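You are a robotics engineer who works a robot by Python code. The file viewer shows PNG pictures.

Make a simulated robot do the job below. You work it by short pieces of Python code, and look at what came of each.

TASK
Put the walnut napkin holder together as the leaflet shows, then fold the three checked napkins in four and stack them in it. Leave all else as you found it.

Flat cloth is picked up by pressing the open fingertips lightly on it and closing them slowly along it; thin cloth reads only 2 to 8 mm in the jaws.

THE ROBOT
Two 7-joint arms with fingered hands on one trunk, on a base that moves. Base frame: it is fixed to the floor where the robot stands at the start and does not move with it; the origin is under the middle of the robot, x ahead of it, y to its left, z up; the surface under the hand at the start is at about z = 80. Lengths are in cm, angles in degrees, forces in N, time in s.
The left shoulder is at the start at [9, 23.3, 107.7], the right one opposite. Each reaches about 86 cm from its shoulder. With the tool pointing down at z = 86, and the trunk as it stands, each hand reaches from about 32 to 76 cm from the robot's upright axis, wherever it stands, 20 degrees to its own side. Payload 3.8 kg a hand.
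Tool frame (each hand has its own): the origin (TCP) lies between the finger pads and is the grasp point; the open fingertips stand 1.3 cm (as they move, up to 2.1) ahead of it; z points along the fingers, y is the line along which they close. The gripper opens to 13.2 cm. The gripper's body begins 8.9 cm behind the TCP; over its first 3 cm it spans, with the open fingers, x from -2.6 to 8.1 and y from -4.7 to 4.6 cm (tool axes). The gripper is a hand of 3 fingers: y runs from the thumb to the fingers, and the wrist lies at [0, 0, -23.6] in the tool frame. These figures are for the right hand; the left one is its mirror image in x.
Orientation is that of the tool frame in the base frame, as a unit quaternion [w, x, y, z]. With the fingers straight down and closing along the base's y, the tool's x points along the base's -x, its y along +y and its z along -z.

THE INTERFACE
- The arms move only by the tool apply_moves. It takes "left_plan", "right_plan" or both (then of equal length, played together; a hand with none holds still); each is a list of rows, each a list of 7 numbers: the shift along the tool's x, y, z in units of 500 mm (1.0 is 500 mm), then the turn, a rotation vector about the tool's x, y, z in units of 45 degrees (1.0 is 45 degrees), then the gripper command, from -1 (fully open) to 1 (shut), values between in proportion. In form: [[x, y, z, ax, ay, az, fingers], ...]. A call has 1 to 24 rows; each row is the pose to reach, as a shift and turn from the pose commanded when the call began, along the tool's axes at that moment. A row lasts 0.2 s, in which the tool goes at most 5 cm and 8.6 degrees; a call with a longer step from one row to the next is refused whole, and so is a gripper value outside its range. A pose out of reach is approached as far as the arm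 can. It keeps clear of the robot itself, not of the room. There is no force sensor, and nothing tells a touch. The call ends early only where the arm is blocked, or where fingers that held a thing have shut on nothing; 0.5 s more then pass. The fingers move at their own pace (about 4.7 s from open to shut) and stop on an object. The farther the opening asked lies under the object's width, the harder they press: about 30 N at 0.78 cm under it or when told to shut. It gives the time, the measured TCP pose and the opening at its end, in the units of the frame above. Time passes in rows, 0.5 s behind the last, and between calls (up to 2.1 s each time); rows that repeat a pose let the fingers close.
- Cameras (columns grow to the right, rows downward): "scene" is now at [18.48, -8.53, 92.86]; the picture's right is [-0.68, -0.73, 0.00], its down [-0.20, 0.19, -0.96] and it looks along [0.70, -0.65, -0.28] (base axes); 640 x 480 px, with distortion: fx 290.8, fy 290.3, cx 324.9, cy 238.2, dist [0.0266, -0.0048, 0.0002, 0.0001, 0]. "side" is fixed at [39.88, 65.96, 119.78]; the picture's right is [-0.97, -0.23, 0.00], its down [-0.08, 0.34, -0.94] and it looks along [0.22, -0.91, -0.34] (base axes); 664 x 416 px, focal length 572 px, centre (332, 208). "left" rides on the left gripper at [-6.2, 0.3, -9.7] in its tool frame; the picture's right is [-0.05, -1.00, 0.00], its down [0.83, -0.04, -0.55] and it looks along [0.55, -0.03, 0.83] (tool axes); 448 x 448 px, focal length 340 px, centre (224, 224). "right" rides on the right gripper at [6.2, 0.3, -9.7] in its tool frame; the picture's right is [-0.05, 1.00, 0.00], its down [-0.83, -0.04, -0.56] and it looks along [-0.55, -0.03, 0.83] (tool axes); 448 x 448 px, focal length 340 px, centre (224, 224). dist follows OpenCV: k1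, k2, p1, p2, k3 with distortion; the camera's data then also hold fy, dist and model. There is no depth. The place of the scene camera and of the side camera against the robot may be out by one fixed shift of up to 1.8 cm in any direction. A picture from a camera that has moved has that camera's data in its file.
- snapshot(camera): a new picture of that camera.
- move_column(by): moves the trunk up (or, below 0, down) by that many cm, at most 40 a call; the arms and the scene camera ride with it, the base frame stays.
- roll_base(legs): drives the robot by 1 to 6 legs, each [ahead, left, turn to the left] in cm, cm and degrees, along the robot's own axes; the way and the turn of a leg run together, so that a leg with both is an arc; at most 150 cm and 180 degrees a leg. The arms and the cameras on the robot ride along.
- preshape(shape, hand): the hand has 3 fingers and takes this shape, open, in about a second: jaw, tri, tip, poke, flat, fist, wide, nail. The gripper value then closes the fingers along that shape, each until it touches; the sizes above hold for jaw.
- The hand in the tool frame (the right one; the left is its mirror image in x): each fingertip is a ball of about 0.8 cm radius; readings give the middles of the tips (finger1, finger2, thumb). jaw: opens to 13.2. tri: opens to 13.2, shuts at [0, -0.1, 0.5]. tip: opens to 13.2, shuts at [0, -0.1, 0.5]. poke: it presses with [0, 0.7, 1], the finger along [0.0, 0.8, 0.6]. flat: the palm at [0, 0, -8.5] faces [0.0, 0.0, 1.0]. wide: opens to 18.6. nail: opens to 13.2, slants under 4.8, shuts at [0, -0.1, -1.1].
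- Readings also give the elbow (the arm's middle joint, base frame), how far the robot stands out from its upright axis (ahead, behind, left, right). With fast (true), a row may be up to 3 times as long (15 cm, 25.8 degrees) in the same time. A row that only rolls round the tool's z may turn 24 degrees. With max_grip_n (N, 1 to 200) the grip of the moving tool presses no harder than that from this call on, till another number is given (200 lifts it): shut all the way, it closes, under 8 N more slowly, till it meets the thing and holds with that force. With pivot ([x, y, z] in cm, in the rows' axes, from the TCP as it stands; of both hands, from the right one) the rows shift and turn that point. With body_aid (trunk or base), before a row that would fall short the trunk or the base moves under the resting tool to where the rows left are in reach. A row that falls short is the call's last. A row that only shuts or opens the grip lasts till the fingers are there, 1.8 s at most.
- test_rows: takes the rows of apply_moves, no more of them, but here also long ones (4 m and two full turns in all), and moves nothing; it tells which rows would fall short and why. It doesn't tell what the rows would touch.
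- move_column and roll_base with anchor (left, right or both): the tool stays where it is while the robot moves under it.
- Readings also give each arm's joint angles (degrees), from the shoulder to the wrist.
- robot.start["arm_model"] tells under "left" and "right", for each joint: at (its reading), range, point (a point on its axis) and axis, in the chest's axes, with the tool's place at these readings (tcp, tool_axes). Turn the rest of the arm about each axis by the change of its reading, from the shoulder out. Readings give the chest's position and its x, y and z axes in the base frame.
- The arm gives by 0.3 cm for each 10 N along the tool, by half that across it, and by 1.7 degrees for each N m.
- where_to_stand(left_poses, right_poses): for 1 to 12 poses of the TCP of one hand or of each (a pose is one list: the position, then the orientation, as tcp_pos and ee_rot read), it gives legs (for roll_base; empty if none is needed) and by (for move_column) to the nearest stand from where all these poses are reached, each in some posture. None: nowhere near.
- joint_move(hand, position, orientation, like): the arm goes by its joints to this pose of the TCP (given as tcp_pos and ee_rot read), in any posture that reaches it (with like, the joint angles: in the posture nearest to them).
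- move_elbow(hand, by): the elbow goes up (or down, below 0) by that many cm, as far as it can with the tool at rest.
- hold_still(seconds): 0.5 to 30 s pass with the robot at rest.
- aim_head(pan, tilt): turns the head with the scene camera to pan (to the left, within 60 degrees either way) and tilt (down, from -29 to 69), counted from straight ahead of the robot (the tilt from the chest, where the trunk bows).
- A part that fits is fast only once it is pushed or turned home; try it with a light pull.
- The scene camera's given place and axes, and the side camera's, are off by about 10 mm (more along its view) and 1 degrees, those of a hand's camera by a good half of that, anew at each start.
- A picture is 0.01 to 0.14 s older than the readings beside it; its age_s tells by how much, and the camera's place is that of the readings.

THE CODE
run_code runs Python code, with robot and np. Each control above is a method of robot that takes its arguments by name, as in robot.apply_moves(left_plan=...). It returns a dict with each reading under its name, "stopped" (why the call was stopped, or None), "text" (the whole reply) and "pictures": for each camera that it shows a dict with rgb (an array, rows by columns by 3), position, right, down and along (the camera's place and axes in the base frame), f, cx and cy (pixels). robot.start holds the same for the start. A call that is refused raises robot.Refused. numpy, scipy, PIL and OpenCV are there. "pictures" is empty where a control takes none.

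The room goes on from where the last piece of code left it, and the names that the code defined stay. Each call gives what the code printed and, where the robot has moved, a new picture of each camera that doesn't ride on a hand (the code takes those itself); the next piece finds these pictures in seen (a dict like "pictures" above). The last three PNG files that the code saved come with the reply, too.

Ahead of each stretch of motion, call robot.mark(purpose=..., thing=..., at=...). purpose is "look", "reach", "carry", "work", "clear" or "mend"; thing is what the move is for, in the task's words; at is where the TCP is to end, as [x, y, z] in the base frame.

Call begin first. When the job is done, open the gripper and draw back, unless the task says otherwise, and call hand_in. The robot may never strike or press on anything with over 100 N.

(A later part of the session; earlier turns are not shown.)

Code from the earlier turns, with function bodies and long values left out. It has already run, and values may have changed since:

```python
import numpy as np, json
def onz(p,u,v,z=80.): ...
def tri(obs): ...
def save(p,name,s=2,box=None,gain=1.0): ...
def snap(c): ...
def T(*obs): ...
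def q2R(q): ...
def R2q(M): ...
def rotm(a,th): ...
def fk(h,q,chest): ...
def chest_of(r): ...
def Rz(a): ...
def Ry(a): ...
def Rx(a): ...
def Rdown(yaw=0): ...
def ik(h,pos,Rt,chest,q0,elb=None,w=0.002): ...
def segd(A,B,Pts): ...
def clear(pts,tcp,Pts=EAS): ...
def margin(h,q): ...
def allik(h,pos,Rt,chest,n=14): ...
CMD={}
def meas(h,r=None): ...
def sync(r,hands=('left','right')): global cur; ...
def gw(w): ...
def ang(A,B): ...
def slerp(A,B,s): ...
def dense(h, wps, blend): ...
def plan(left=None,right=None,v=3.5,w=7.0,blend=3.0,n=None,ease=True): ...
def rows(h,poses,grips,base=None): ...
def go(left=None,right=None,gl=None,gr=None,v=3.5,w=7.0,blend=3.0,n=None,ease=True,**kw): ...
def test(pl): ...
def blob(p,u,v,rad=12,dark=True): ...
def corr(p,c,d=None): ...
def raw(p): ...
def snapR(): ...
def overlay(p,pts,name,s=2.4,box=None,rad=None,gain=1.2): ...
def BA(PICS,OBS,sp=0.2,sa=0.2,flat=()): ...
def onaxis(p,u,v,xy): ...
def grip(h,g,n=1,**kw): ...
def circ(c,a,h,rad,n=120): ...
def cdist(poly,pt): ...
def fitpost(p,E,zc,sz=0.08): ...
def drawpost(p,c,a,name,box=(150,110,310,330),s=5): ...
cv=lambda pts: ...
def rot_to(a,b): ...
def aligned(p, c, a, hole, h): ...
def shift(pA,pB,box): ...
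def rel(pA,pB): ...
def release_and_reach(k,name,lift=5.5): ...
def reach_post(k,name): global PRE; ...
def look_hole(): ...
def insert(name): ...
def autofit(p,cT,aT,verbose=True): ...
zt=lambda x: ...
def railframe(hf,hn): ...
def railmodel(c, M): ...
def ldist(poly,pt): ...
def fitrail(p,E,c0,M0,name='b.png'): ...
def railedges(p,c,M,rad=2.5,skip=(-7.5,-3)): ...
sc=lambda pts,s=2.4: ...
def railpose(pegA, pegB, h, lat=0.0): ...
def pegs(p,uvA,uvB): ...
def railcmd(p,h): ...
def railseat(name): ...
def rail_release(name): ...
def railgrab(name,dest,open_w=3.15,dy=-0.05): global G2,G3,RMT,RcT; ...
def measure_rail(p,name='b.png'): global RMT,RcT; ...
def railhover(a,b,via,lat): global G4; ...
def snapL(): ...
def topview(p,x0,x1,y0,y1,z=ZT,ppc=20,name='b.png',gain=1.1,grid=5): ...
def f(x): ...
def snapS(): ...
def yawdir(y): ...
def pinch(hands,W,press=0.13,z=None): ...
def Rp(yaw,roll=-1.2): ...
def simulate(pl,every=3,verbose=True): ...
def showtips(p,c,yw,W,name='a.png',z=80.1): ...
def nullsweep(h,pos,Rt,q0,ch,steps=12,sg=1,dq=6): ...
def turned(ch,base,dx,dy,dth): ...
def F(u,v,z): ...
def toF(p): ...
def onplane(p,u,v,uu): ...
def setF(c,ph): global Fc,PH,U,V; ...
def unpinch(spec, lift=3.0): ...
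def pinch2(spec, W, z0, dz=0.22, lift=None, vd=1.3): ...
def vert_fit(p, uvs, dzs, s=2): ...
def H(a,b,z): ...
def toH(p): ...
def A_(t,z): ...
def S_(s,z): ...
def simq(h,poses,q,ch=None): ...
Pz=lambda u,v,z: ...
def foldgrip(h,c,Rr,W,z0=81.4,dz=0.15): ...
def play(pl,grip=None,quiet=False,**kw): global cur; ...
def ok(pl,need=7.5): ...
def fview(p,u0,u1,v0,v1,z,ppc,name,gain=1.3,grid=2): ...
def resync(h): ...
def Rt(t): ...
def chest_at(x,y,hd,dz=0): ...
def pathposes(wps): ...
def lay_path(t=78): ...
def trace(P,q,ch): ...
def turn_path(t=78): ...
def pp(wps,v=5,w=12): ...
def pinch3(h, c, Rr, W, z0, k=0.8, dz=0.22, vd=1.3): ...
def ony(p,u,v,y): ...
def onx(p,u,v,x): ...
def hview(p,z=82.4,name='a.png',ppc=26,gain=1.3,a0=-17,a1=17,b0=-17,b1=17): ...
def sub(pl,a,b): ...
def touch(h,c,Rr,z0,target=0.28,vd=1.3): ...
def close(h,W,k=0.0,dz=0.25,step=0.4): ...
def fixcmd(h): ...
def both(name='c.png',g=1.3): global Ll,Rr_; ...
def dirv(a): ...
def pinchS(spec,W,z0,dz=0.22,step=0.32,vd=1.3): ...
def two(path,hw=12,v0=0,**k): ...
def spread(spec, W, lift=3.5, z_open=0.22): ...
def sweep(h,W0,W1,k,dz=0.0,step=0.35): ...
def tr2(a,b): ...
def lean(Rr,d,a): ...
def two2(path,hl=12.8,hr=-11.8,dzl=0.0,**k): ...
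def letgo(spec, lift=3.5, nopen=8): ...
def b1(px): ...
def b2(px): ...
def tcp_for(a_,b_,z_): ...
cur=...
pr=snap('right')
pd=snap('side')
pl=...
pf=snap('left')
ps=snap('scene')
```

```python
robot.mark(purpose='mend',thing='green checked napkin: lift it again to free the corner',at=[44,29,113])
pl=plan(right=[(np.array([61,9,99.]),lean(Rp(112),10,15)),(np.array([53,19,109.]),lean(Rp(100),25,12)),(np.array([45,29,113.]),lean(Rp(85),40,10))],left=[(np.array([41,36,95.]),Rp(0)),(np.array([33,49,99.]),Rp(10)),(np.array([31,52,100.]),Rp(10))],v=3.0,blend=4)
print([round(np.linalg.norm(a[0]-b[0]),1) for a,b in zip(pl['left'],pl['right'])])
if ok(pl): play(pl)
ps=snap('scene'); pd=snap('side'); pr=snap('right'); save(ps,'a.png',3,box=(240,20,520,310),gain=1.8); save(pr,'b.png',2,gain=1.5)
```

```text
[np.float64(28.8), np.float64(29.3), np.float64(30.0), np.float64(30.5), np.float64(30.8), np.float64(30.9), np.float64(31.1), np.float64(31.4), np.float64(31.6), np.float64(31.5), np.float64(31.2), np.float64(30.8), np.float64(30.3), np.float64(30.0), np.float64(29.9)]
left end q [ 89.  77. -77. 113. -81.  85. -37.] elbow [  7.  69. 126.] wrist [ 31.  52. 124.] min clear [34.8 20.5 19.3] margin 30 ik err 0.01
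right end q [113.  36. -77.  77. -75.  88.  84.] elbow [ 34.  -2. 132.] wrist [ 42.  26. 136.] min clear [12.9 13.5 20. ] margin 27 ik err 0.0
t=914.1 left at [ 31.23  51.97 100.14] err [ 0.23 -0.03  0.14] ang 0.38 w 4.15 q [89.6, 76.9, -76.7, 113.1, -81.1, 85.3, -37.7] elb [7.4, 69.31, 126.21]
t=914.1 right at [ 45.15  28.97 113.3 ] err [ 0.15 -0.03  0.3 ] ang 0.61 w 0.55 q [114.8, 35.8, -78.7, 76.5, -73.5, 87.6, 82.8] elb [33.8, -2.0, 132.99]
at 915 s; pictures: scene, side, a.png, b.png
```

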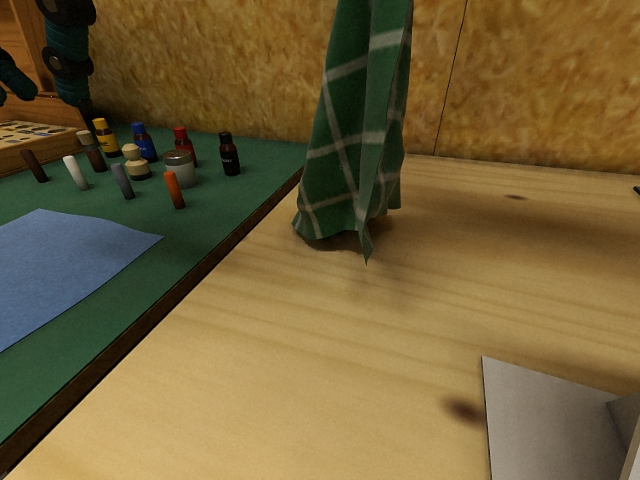

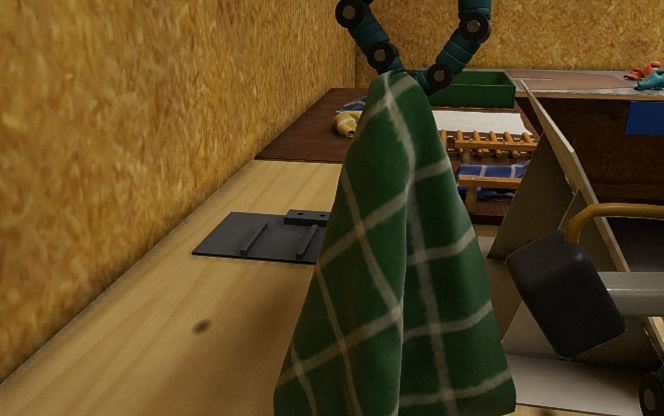

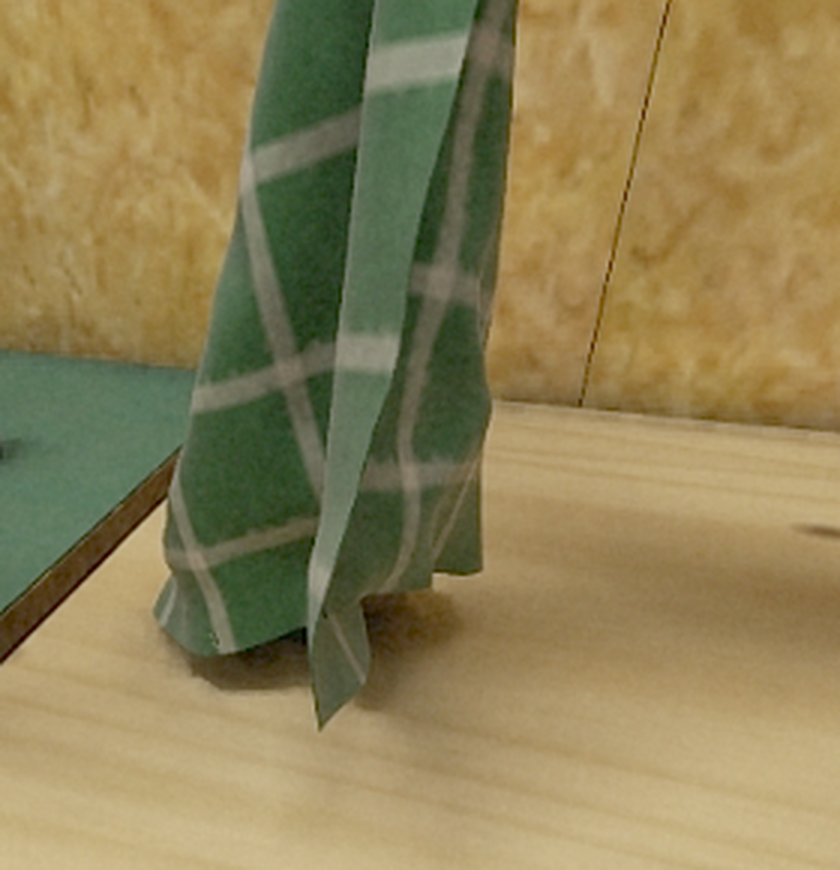

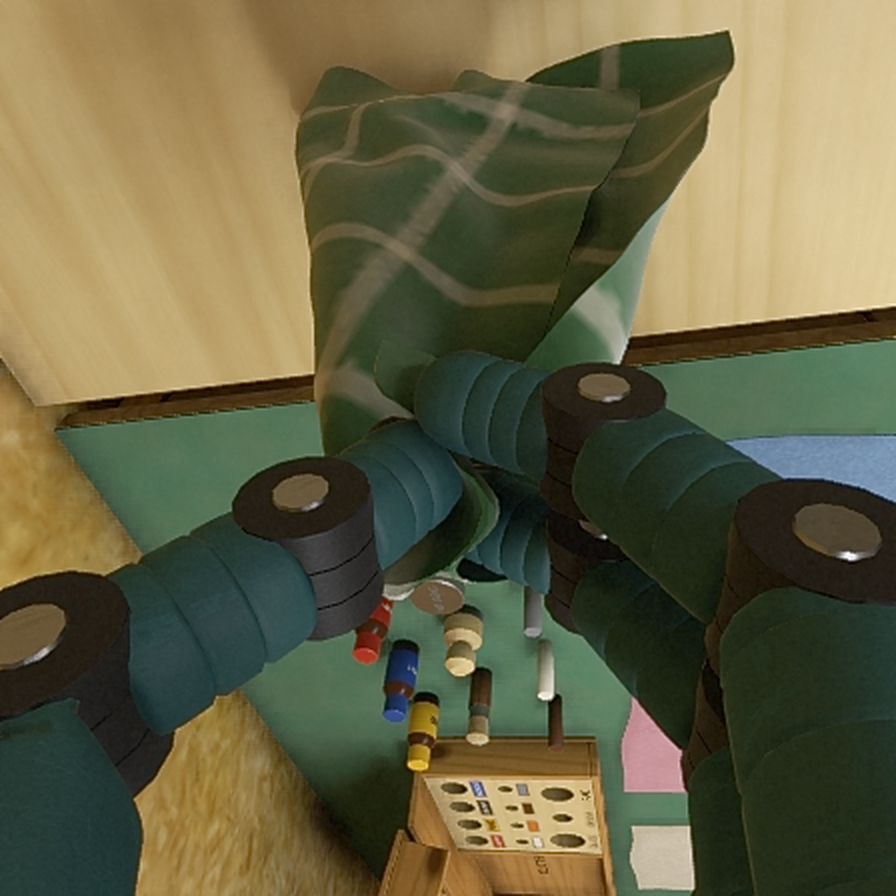

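```python
print('P2',tri([(ps,346.7,263.3),(pr,729/2,31/2)]))
robot.mark(purpose='work',thing='green checked napkin: trail it out on the table',at=[57,11,88.5])
pl=plan(right=[(np.array([45.8,30.5,108.3]),lean(Rp(85),40,9)),(np.array([47.3,26,105.3]),lean(Rp(87),35,8)),(np.array([50,20.5,101.]),lean(Rp(92),30,6)),(np.array([54.5,14,93.5]),lean(Rp(98),20,5)),(np.array([57,11,88.5]),lean(Rp(100),15,5))],v=1.9,blend=1.5)
if ok(pl): play(pl)
ps=snap('scene'); pd=snap('side'); save(ps,'a.png',2.8,box=(260,130,640,360),gain=1.6)
```

```text
P2 (array([35.56, 28.67, 88.39]), [0.49, 0.49])
right end q [ 89.  45. -88.  69. -85.  71.  44.] elbow [ 36. -11. 120.] wrist [ 55.  11. 112.] min clear [12.2 13.2 18.8] margin 29 ik err 0.01
t=919.6 right at [57.28 10.92 88.86] err [ 0.28 -0.08  0.36] ang 0.39 w 0.5 q [88.3, 45.1, -87.1, 68.8, -85.8, 72.2, 43.9] elb [36.11, -10.9, 119.61]
at 920 s; pictures: scene, side, a.png
```

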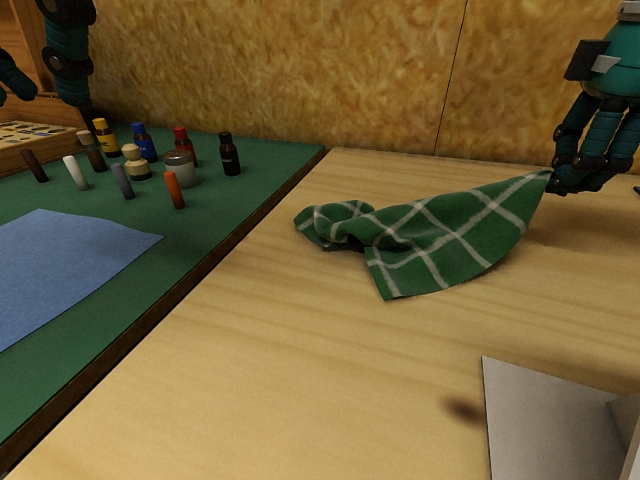

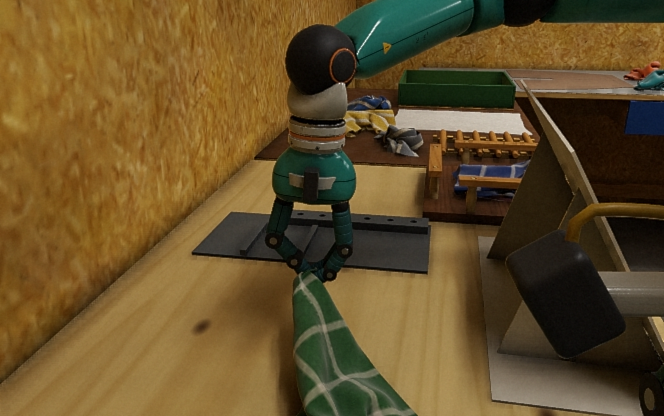

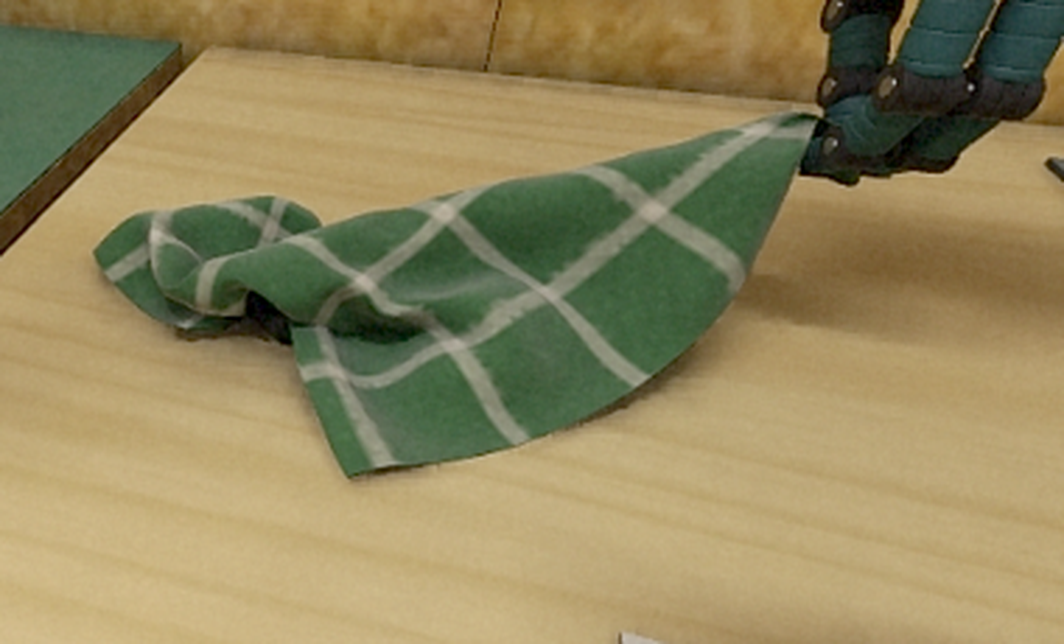

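```python
import inspect
ps=snap('scene'); pd=snap('side')
save(ps,'a.png',2); save(pd,'b.png',2)
```

```text
at 920 s; pictures: a.png, b.png
```

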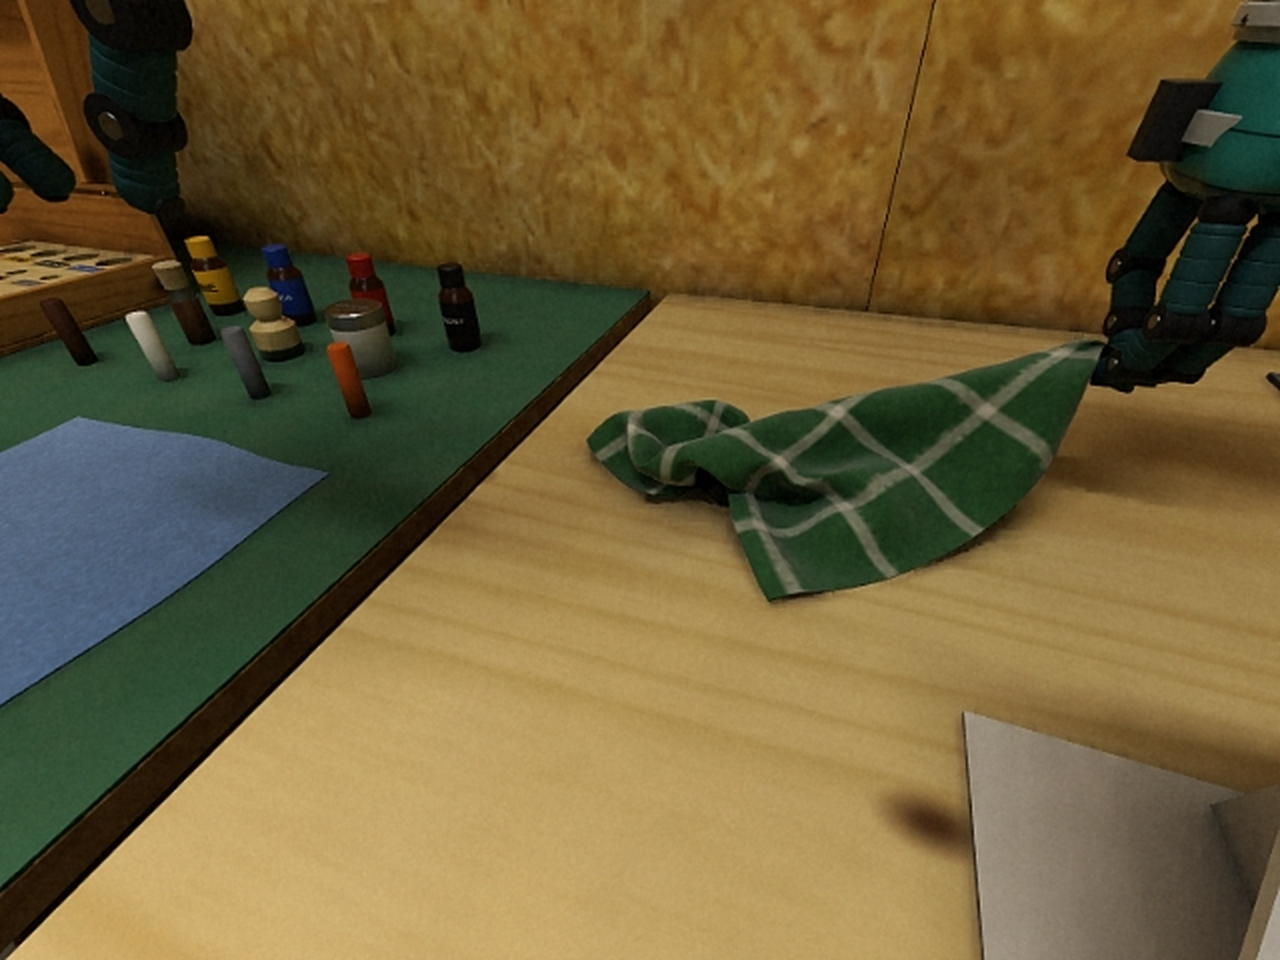

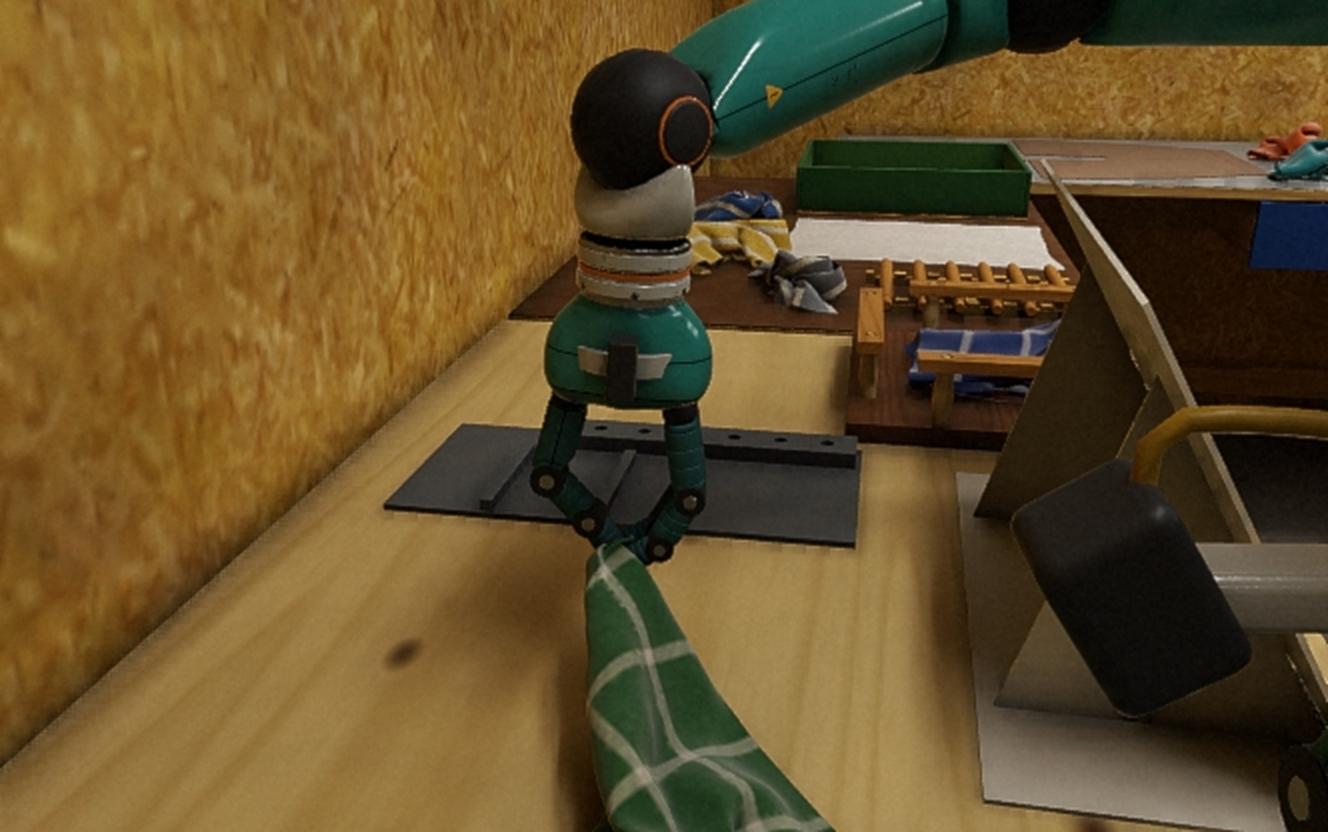

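```python
pr=snap('right'); pl_=snap('left')
save(ps,'a.png',4,(280,160,570,320),1.5)
save(pr,'b.png',2,None,1.4); save(pl_,'c.png',2,None,1.4)
print(cur['right_gripper_width'],cur['left_gripper_width'],meas('left')[0],meas('right')[0])
```

```text
0.5 4.15 [ 31.24  52.01 100.13] [57.28 10.92 88.86]
at 920 s; pictures: a.png, b.png, c.png
```

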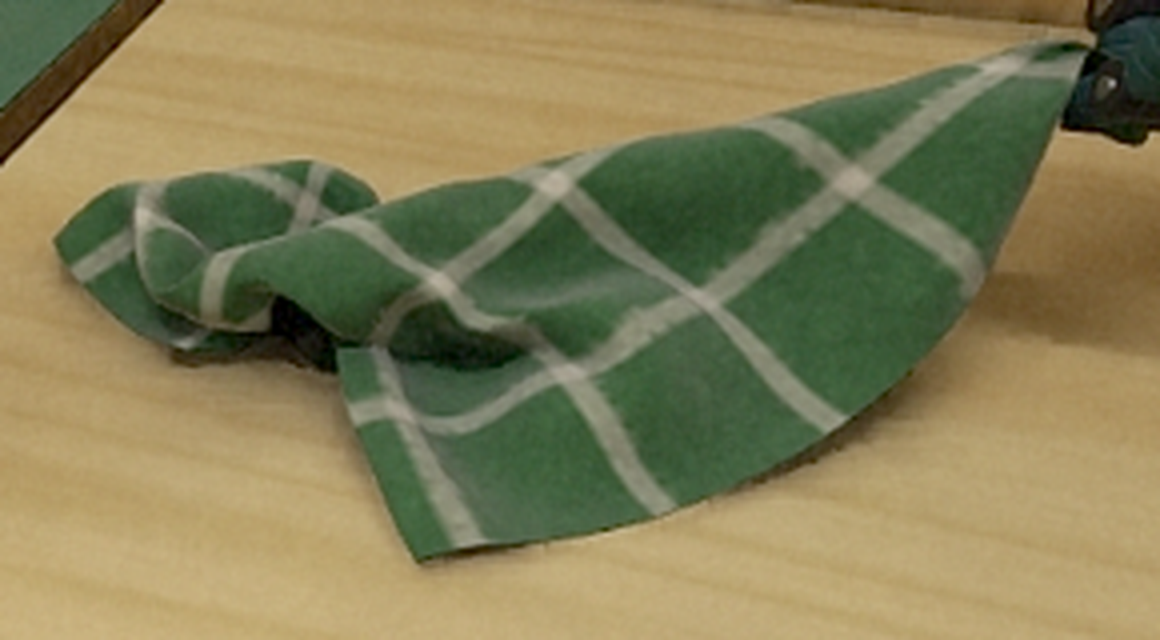

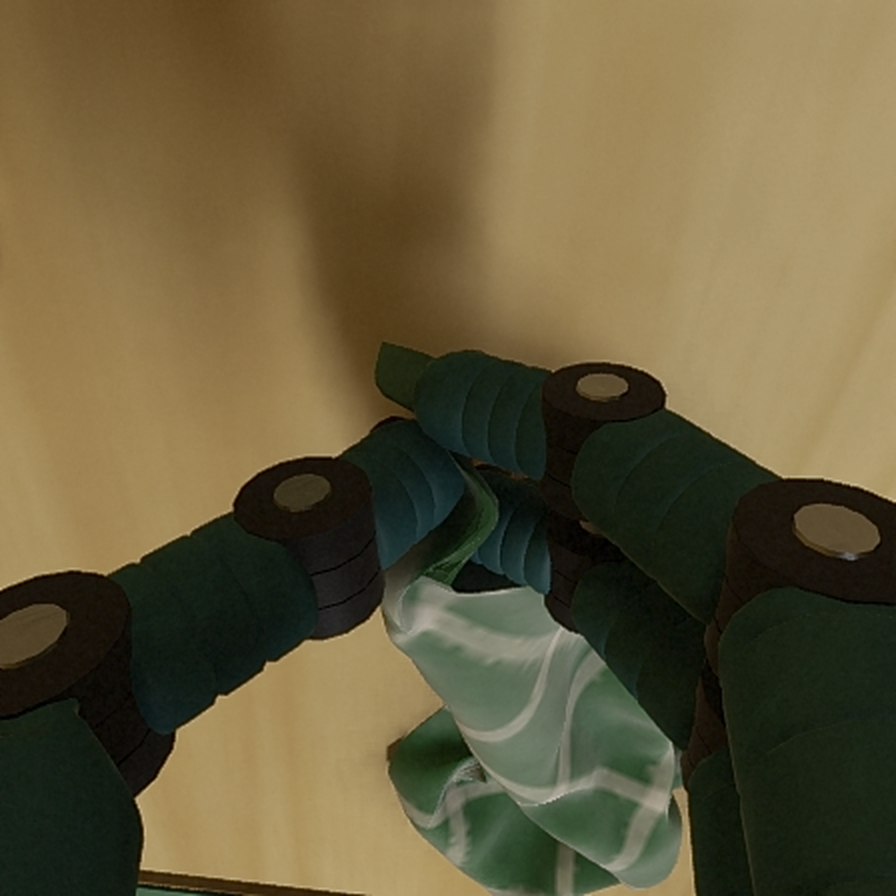

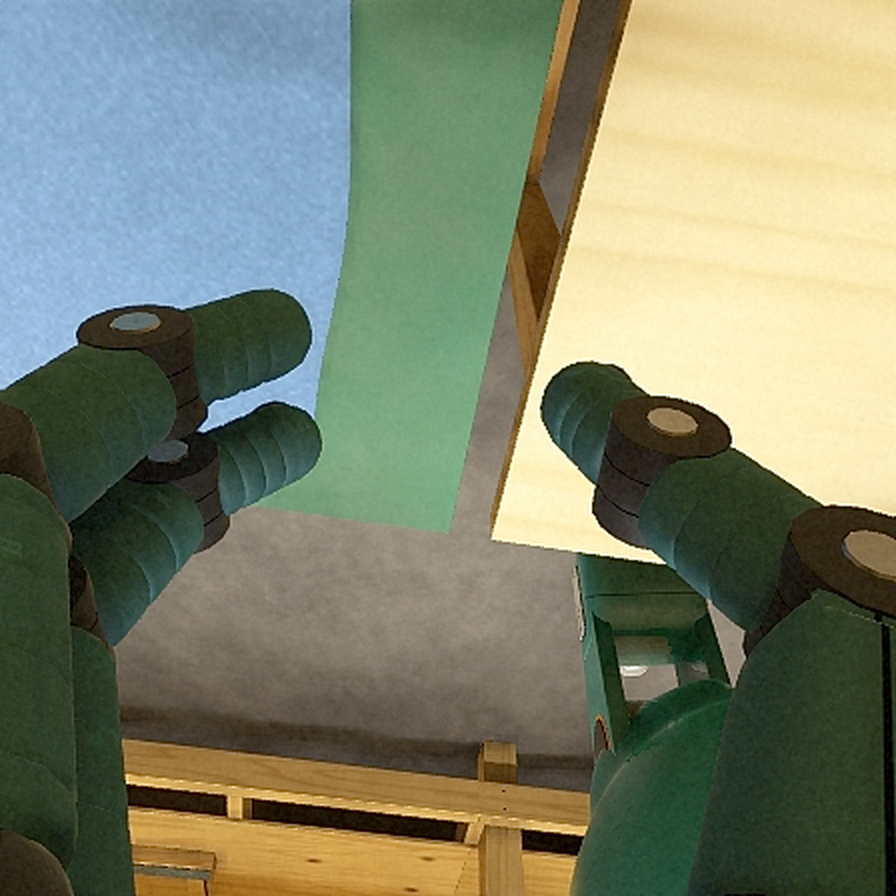

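```python
acc=np.mean([snap('scene')['rgb'].astype(float) for i in range(8)],0)
pa=dict(ps); pa['rgb']=acc.astype(np.uint8)
save(pa,'a.png',12,(350,235,450,315),1.7)
fview(pa,-22,12,-22,22,80.5,26,'b.png',1.4)
for px in [(384,300.5),(364,247),(400,296),(447,288),(491,266),(380,262),(421,253)]:
    X=onz(pa,*px,80.5); print(px,X.round(1),toF(X))
```

```text
(384, 300.5) [40.1 26.2 80.5] [-11.2   1.4  80.5]
(364, 247) [48.4 30.8 80.5] [-1.7  2.5 80.5]
(400, 296) [41.5 24.7 80.5] [-10.5  -0.4  80.5]
(447, 288) [44.7 20.1 80.5] [-9.3 -5.9 80.5]
(491, 266) [50.7 15.4 80.5] [ -5.6 -12.6  80.5]
(380, 262) [46.2 28.1 80.5] [-4.8  0.9 80.5]
(421, 253) [50.  23.6 80.5] [-3.1 -4.8 80.5]
at 920 s; pictures: a.png, b.png
```

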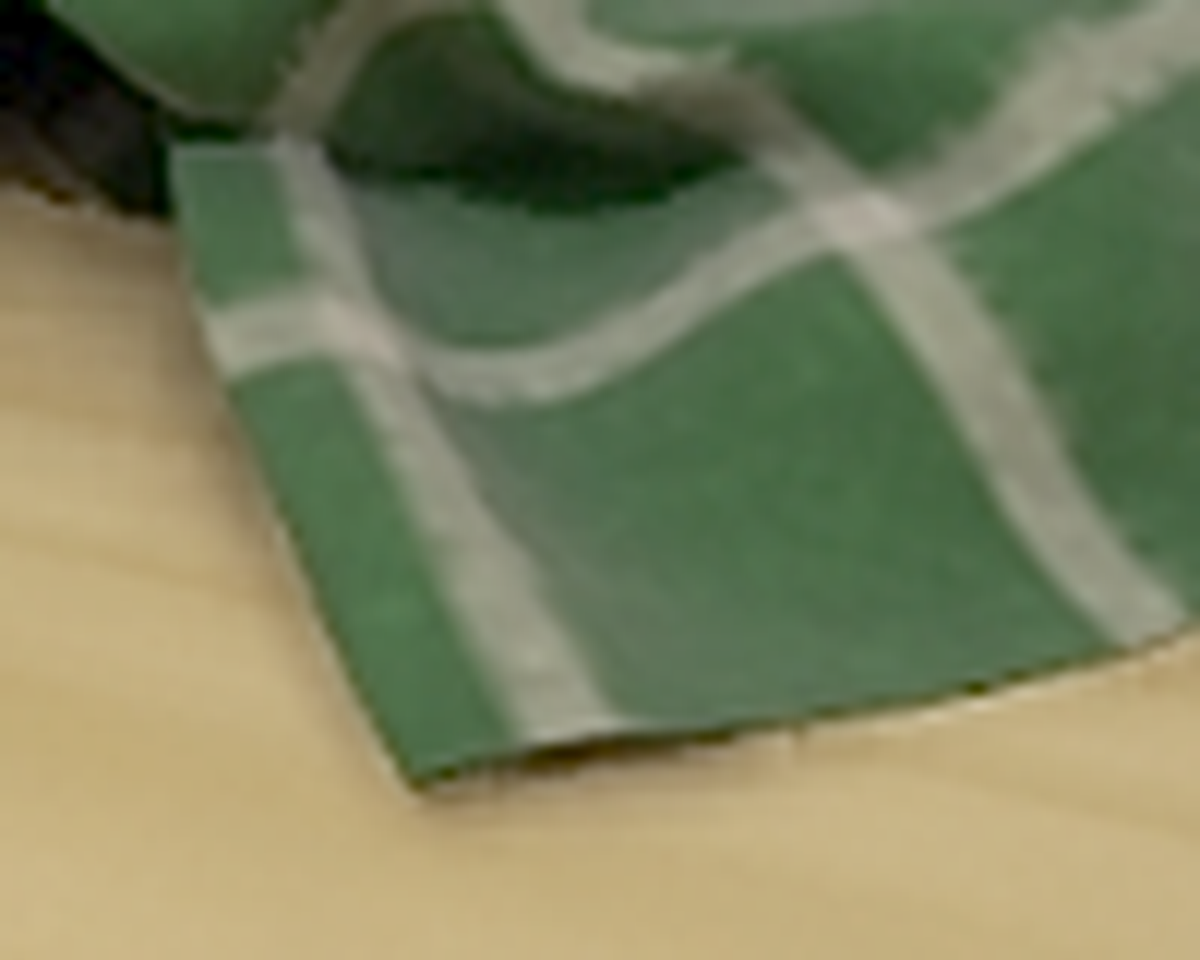

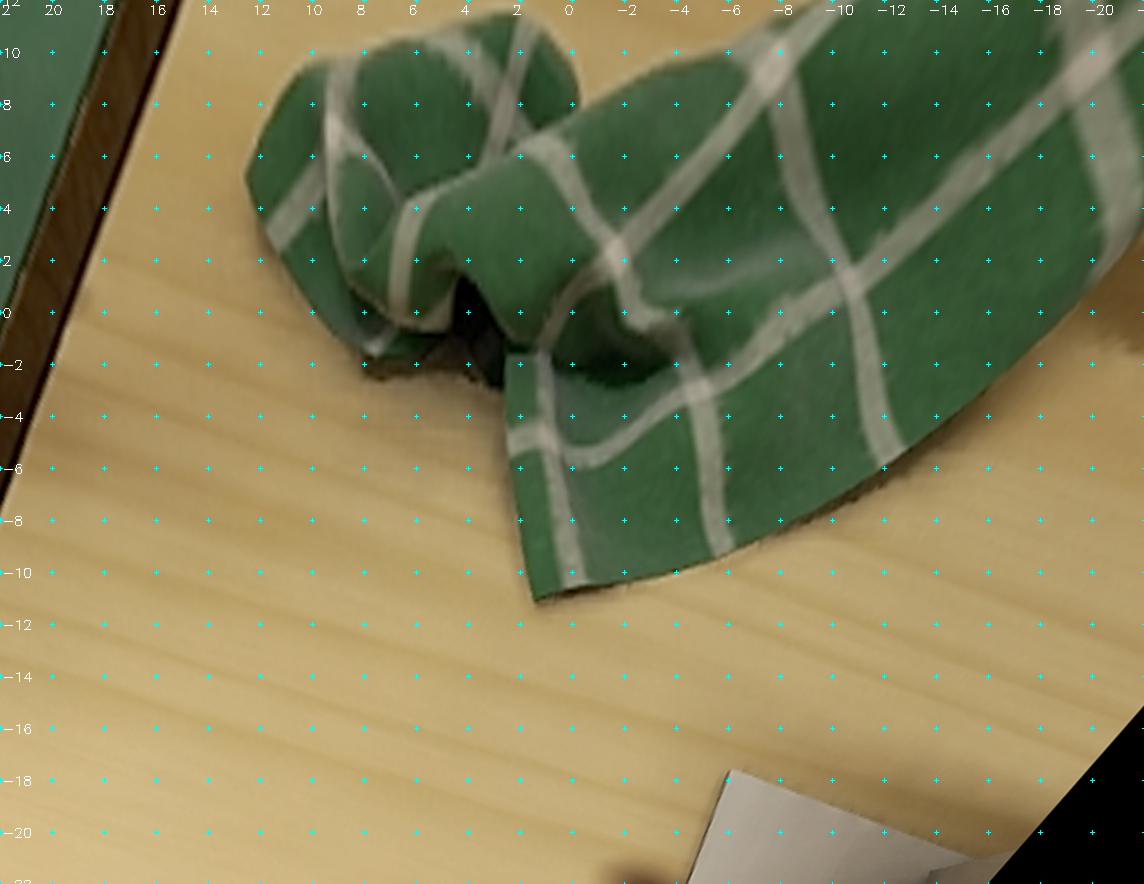

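```python
tipF=np.array([-11.9,2.7]); bis=-34
cF=tipF+4.4*np.array([np.cos(np.radians(bis)),np.sin(np.radians(bis))])
cL=F(cF[0],cF[1],87.0); ywL=bis+23; print(cL,ywL)
RLd=Rp(ywL)
pR,RRn=CMD['right']
pl=plan(left=[(np.array([39,36,96.]),Rp(0)),(cL,RLd)],right=[(np.array([56.2,11.6,86.6]),lean(Rp(98),15,4))],v=3.8)
print(len(pl['left']))
if ok(pl,5.5):
    robot.mark(purpose='reach',thing='green napkin, second corner',at=[float(cL[0]),float(cL[1]),81.0])
    play(pl)
    pl_=snap('left'); ps=snap('scene')
    showtips(pl_,cL,ywL,4.2,'a.png')
    fview(pl_,-20,2,-12,12,80.4,40,'b.png',1.2)
    save(ps,'c.png',3,(250,130,600,350),1.4)
```

```text
[43.31 26.2  87.  ] -11
10
left end q [ 90.  24. -84.  76. -92.  79. -43.] elbow [ 25.  49. 117.] wrist [ 43.  26. 111.] min clear [34.8 16.2 16. ] margin 30 ik err 0.0
right end q [ 87.  43. -88.  69. -86.  71.  47.] elbow [ 36. -10. 118.] wrist [ 55.  11. 110.] min clear [11.2 12.  24.2] margin 43 ik err 0.0
t=922.5 left at [43.45 26.17 87.  ] err [ 0.14 -0.03  0.  ] ang 0.48 w 4.15 q [89.8, 23.8, -83.6, 75.3, -92.5, 79.1, -44.1] elb [25.1, 48.3, 117.01]
t=922.5 right at [56.49 11.56 87.05] err [ 0.29 -0.04  0.45] ang 0.39 w 0.5 q [86.9, 43.5, -87.6, 68.3, -86.1, 71.3, 46.6] elb [36.09, -10.4, 118.59]
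at 922 s; pictures: scene, side, a.png, b.png, c.png
```

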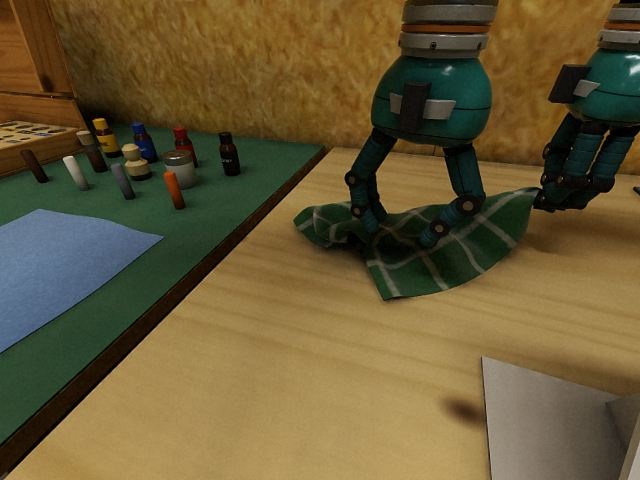

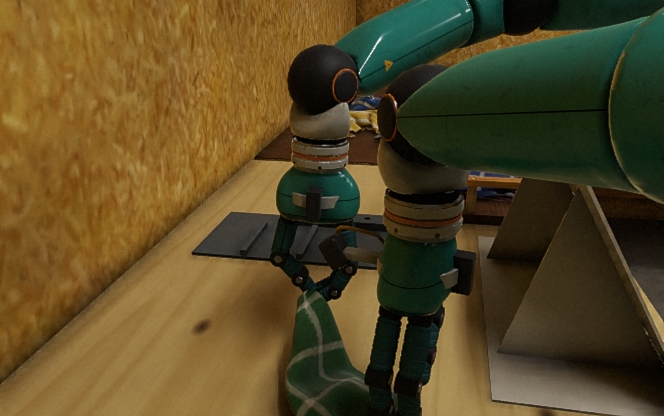

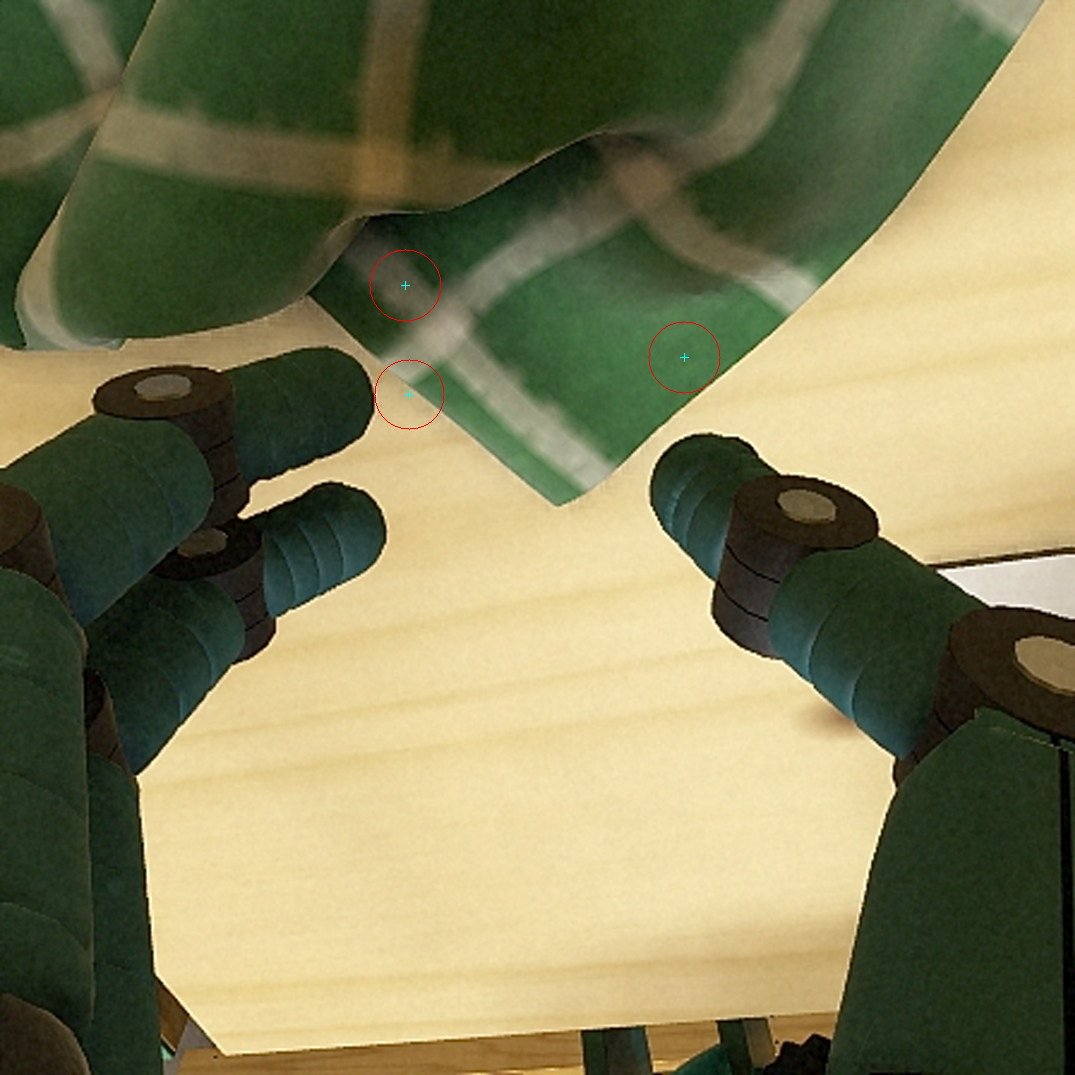

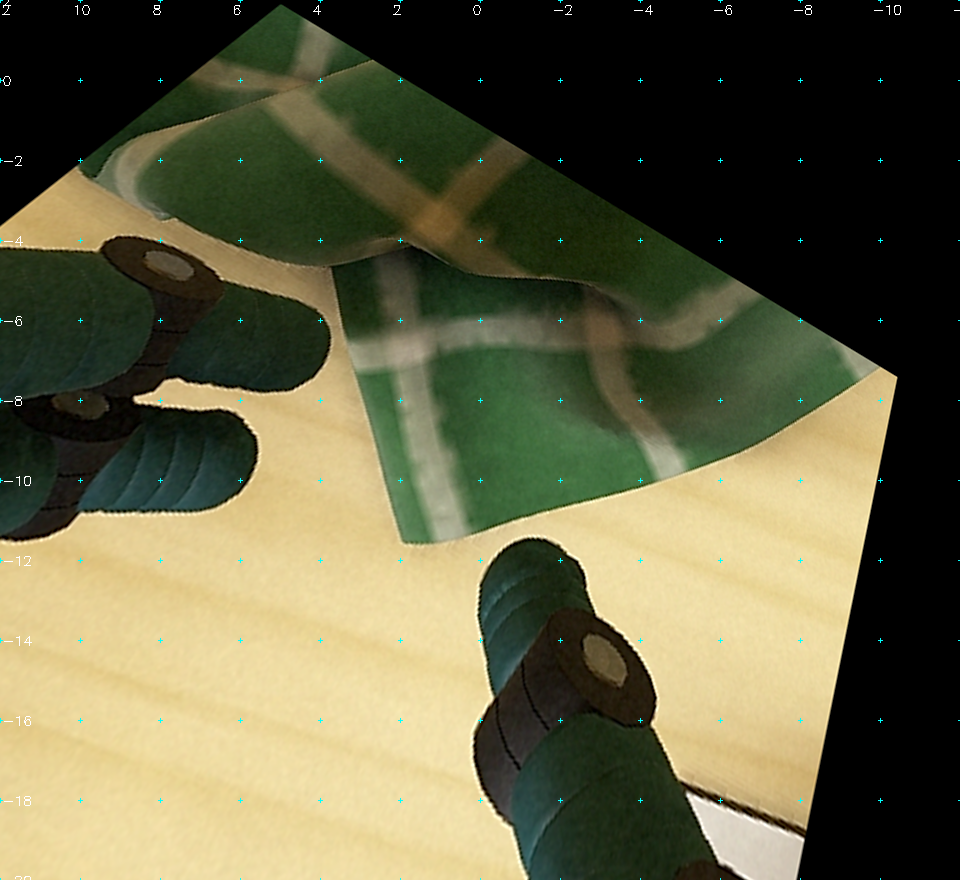

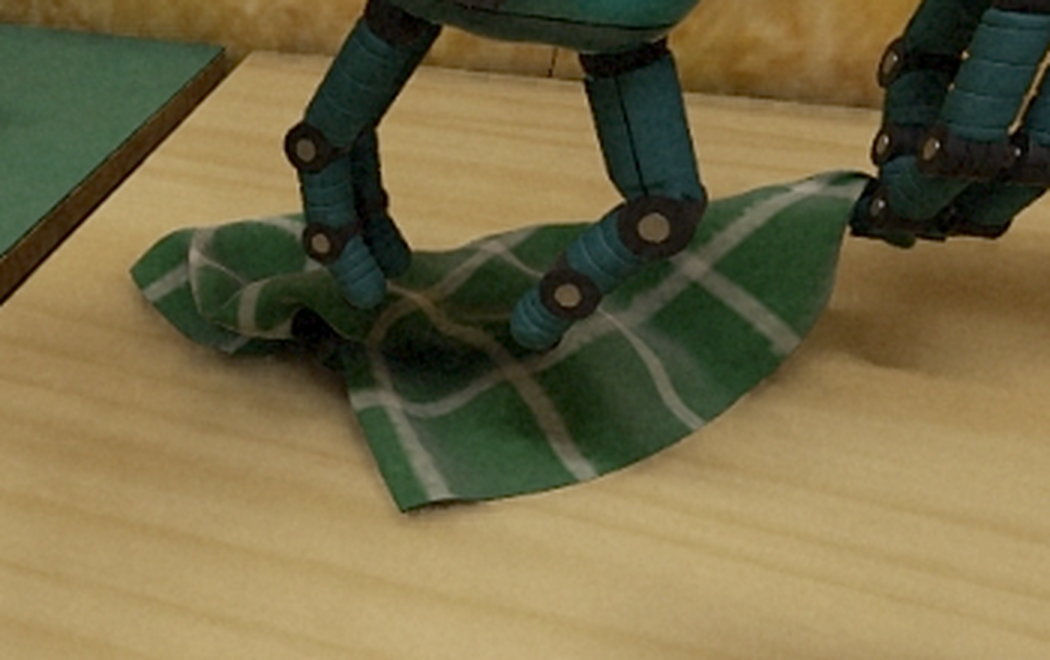

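```python
cL=F(-8.0,-0.2,81.05); RLd=Rp(-9)
robot.mark(purpose='reach',thing='green napkin, second corner',at=[float(x) for x in cL])
r=pinchS({'left':(cL,RLd)},4.2,{'left':81.05})
print(r['left_gripper_width'],r['right_gripper_width'])
pl_=snap('left'); ps=snap('scene')
save(pl_,'a.png',2,None,1.3); save(ps,'b.png',3,(250,130,600,350),1.4)
```

```text
t=928.5 left at [43.92 26.   81.04] err [0.21 0.11 0.21] ang 0.47 w 0.0 q [85.1, 19.6, -86.4, 69.1, -96.0, 74.1, -44.1] elb [24.81, 46.89, 113.5]
left [[-1.2, 0.16, 0.3], [1.27, -0.1, 0.09], [0.1, 0.36, -0.2]]
0.0 0.5
at 929 s; pictures: scene, side, a.png, b.png
```

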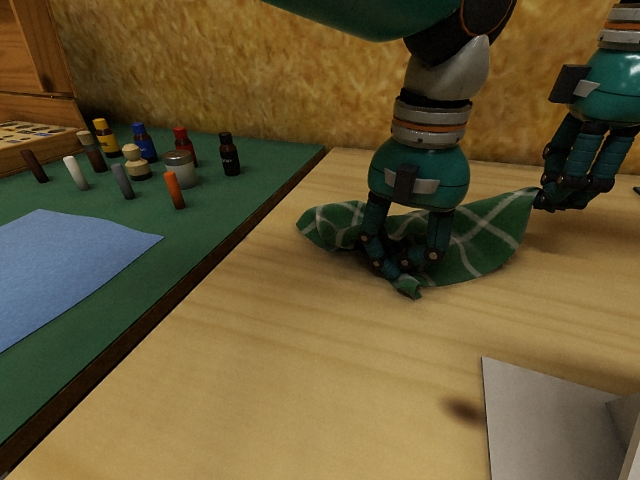

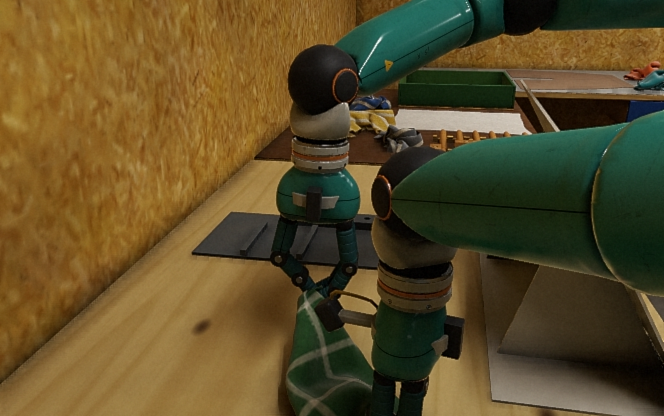

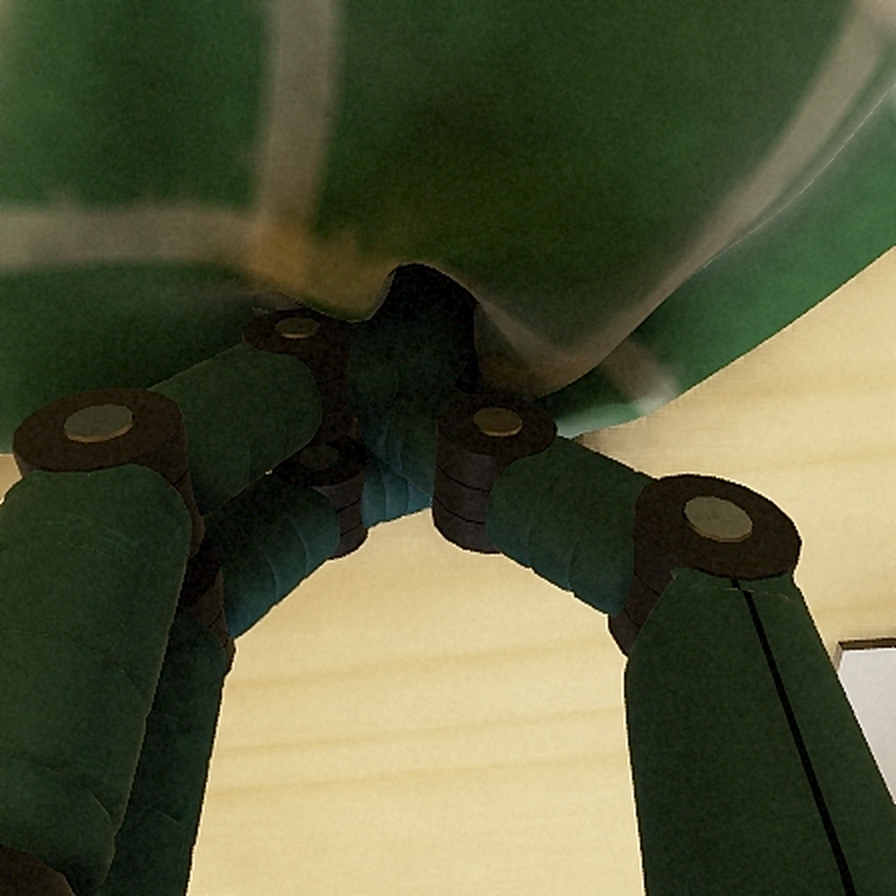

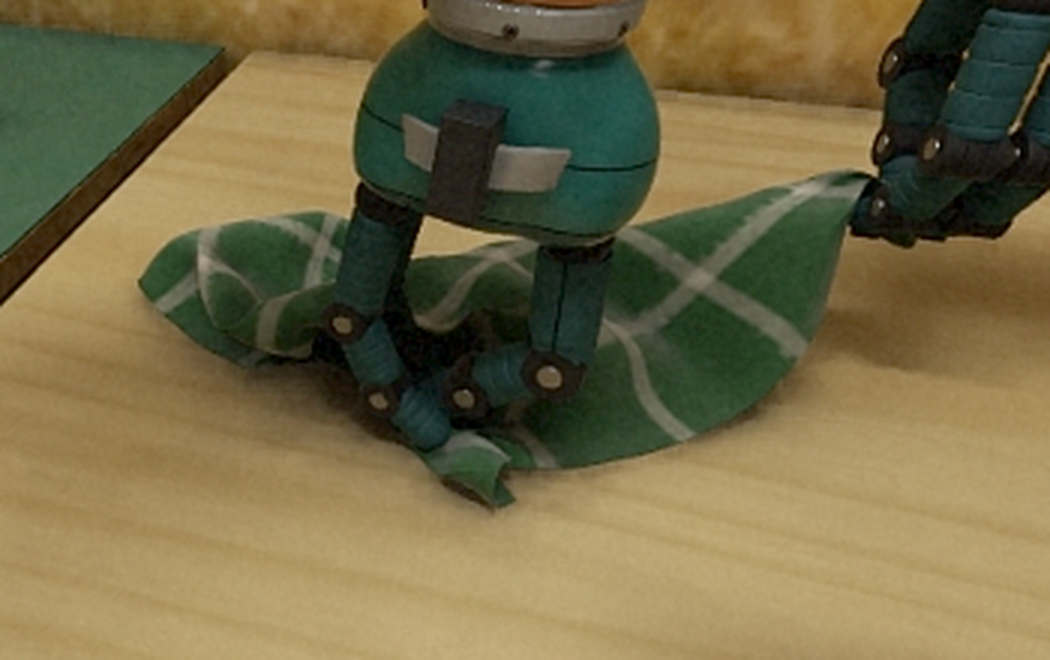

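```python
p,Rr=CMD['left']
robot.mark(purpose='mend',thing='green napkin, second corner',at=[float(p[0]),float(p[1]),85.5])
play(plan(left=[(np.r_[p[:2],85.5],Rr)],v=1.6))
pl_=snap('left'); ps=snap('scene')
save(pl_,'a.png',2,None,1.3); save(ps,'b.png',4,(290,180,550,330),1.5)
print(cur['left_fingertips'],cur['right_gripper_width'])
```

```text
t=930.0 left at [43.85 25.94 85.61] err [0.14 0.05 0.11] ang 0.39 w 0.0 q [88.8, 22.4, -84.2, 73.3, -93.4, 77.8, -42.7] elb [25.11, 47.7, 116.11]
[[-1.23, 0.19, 0.31], [1.2, 0.03, 0.18], [0.01, 0.2, -0.16]] 0.5
at 930 s; pictures: scene, side, a.png, b.png
```

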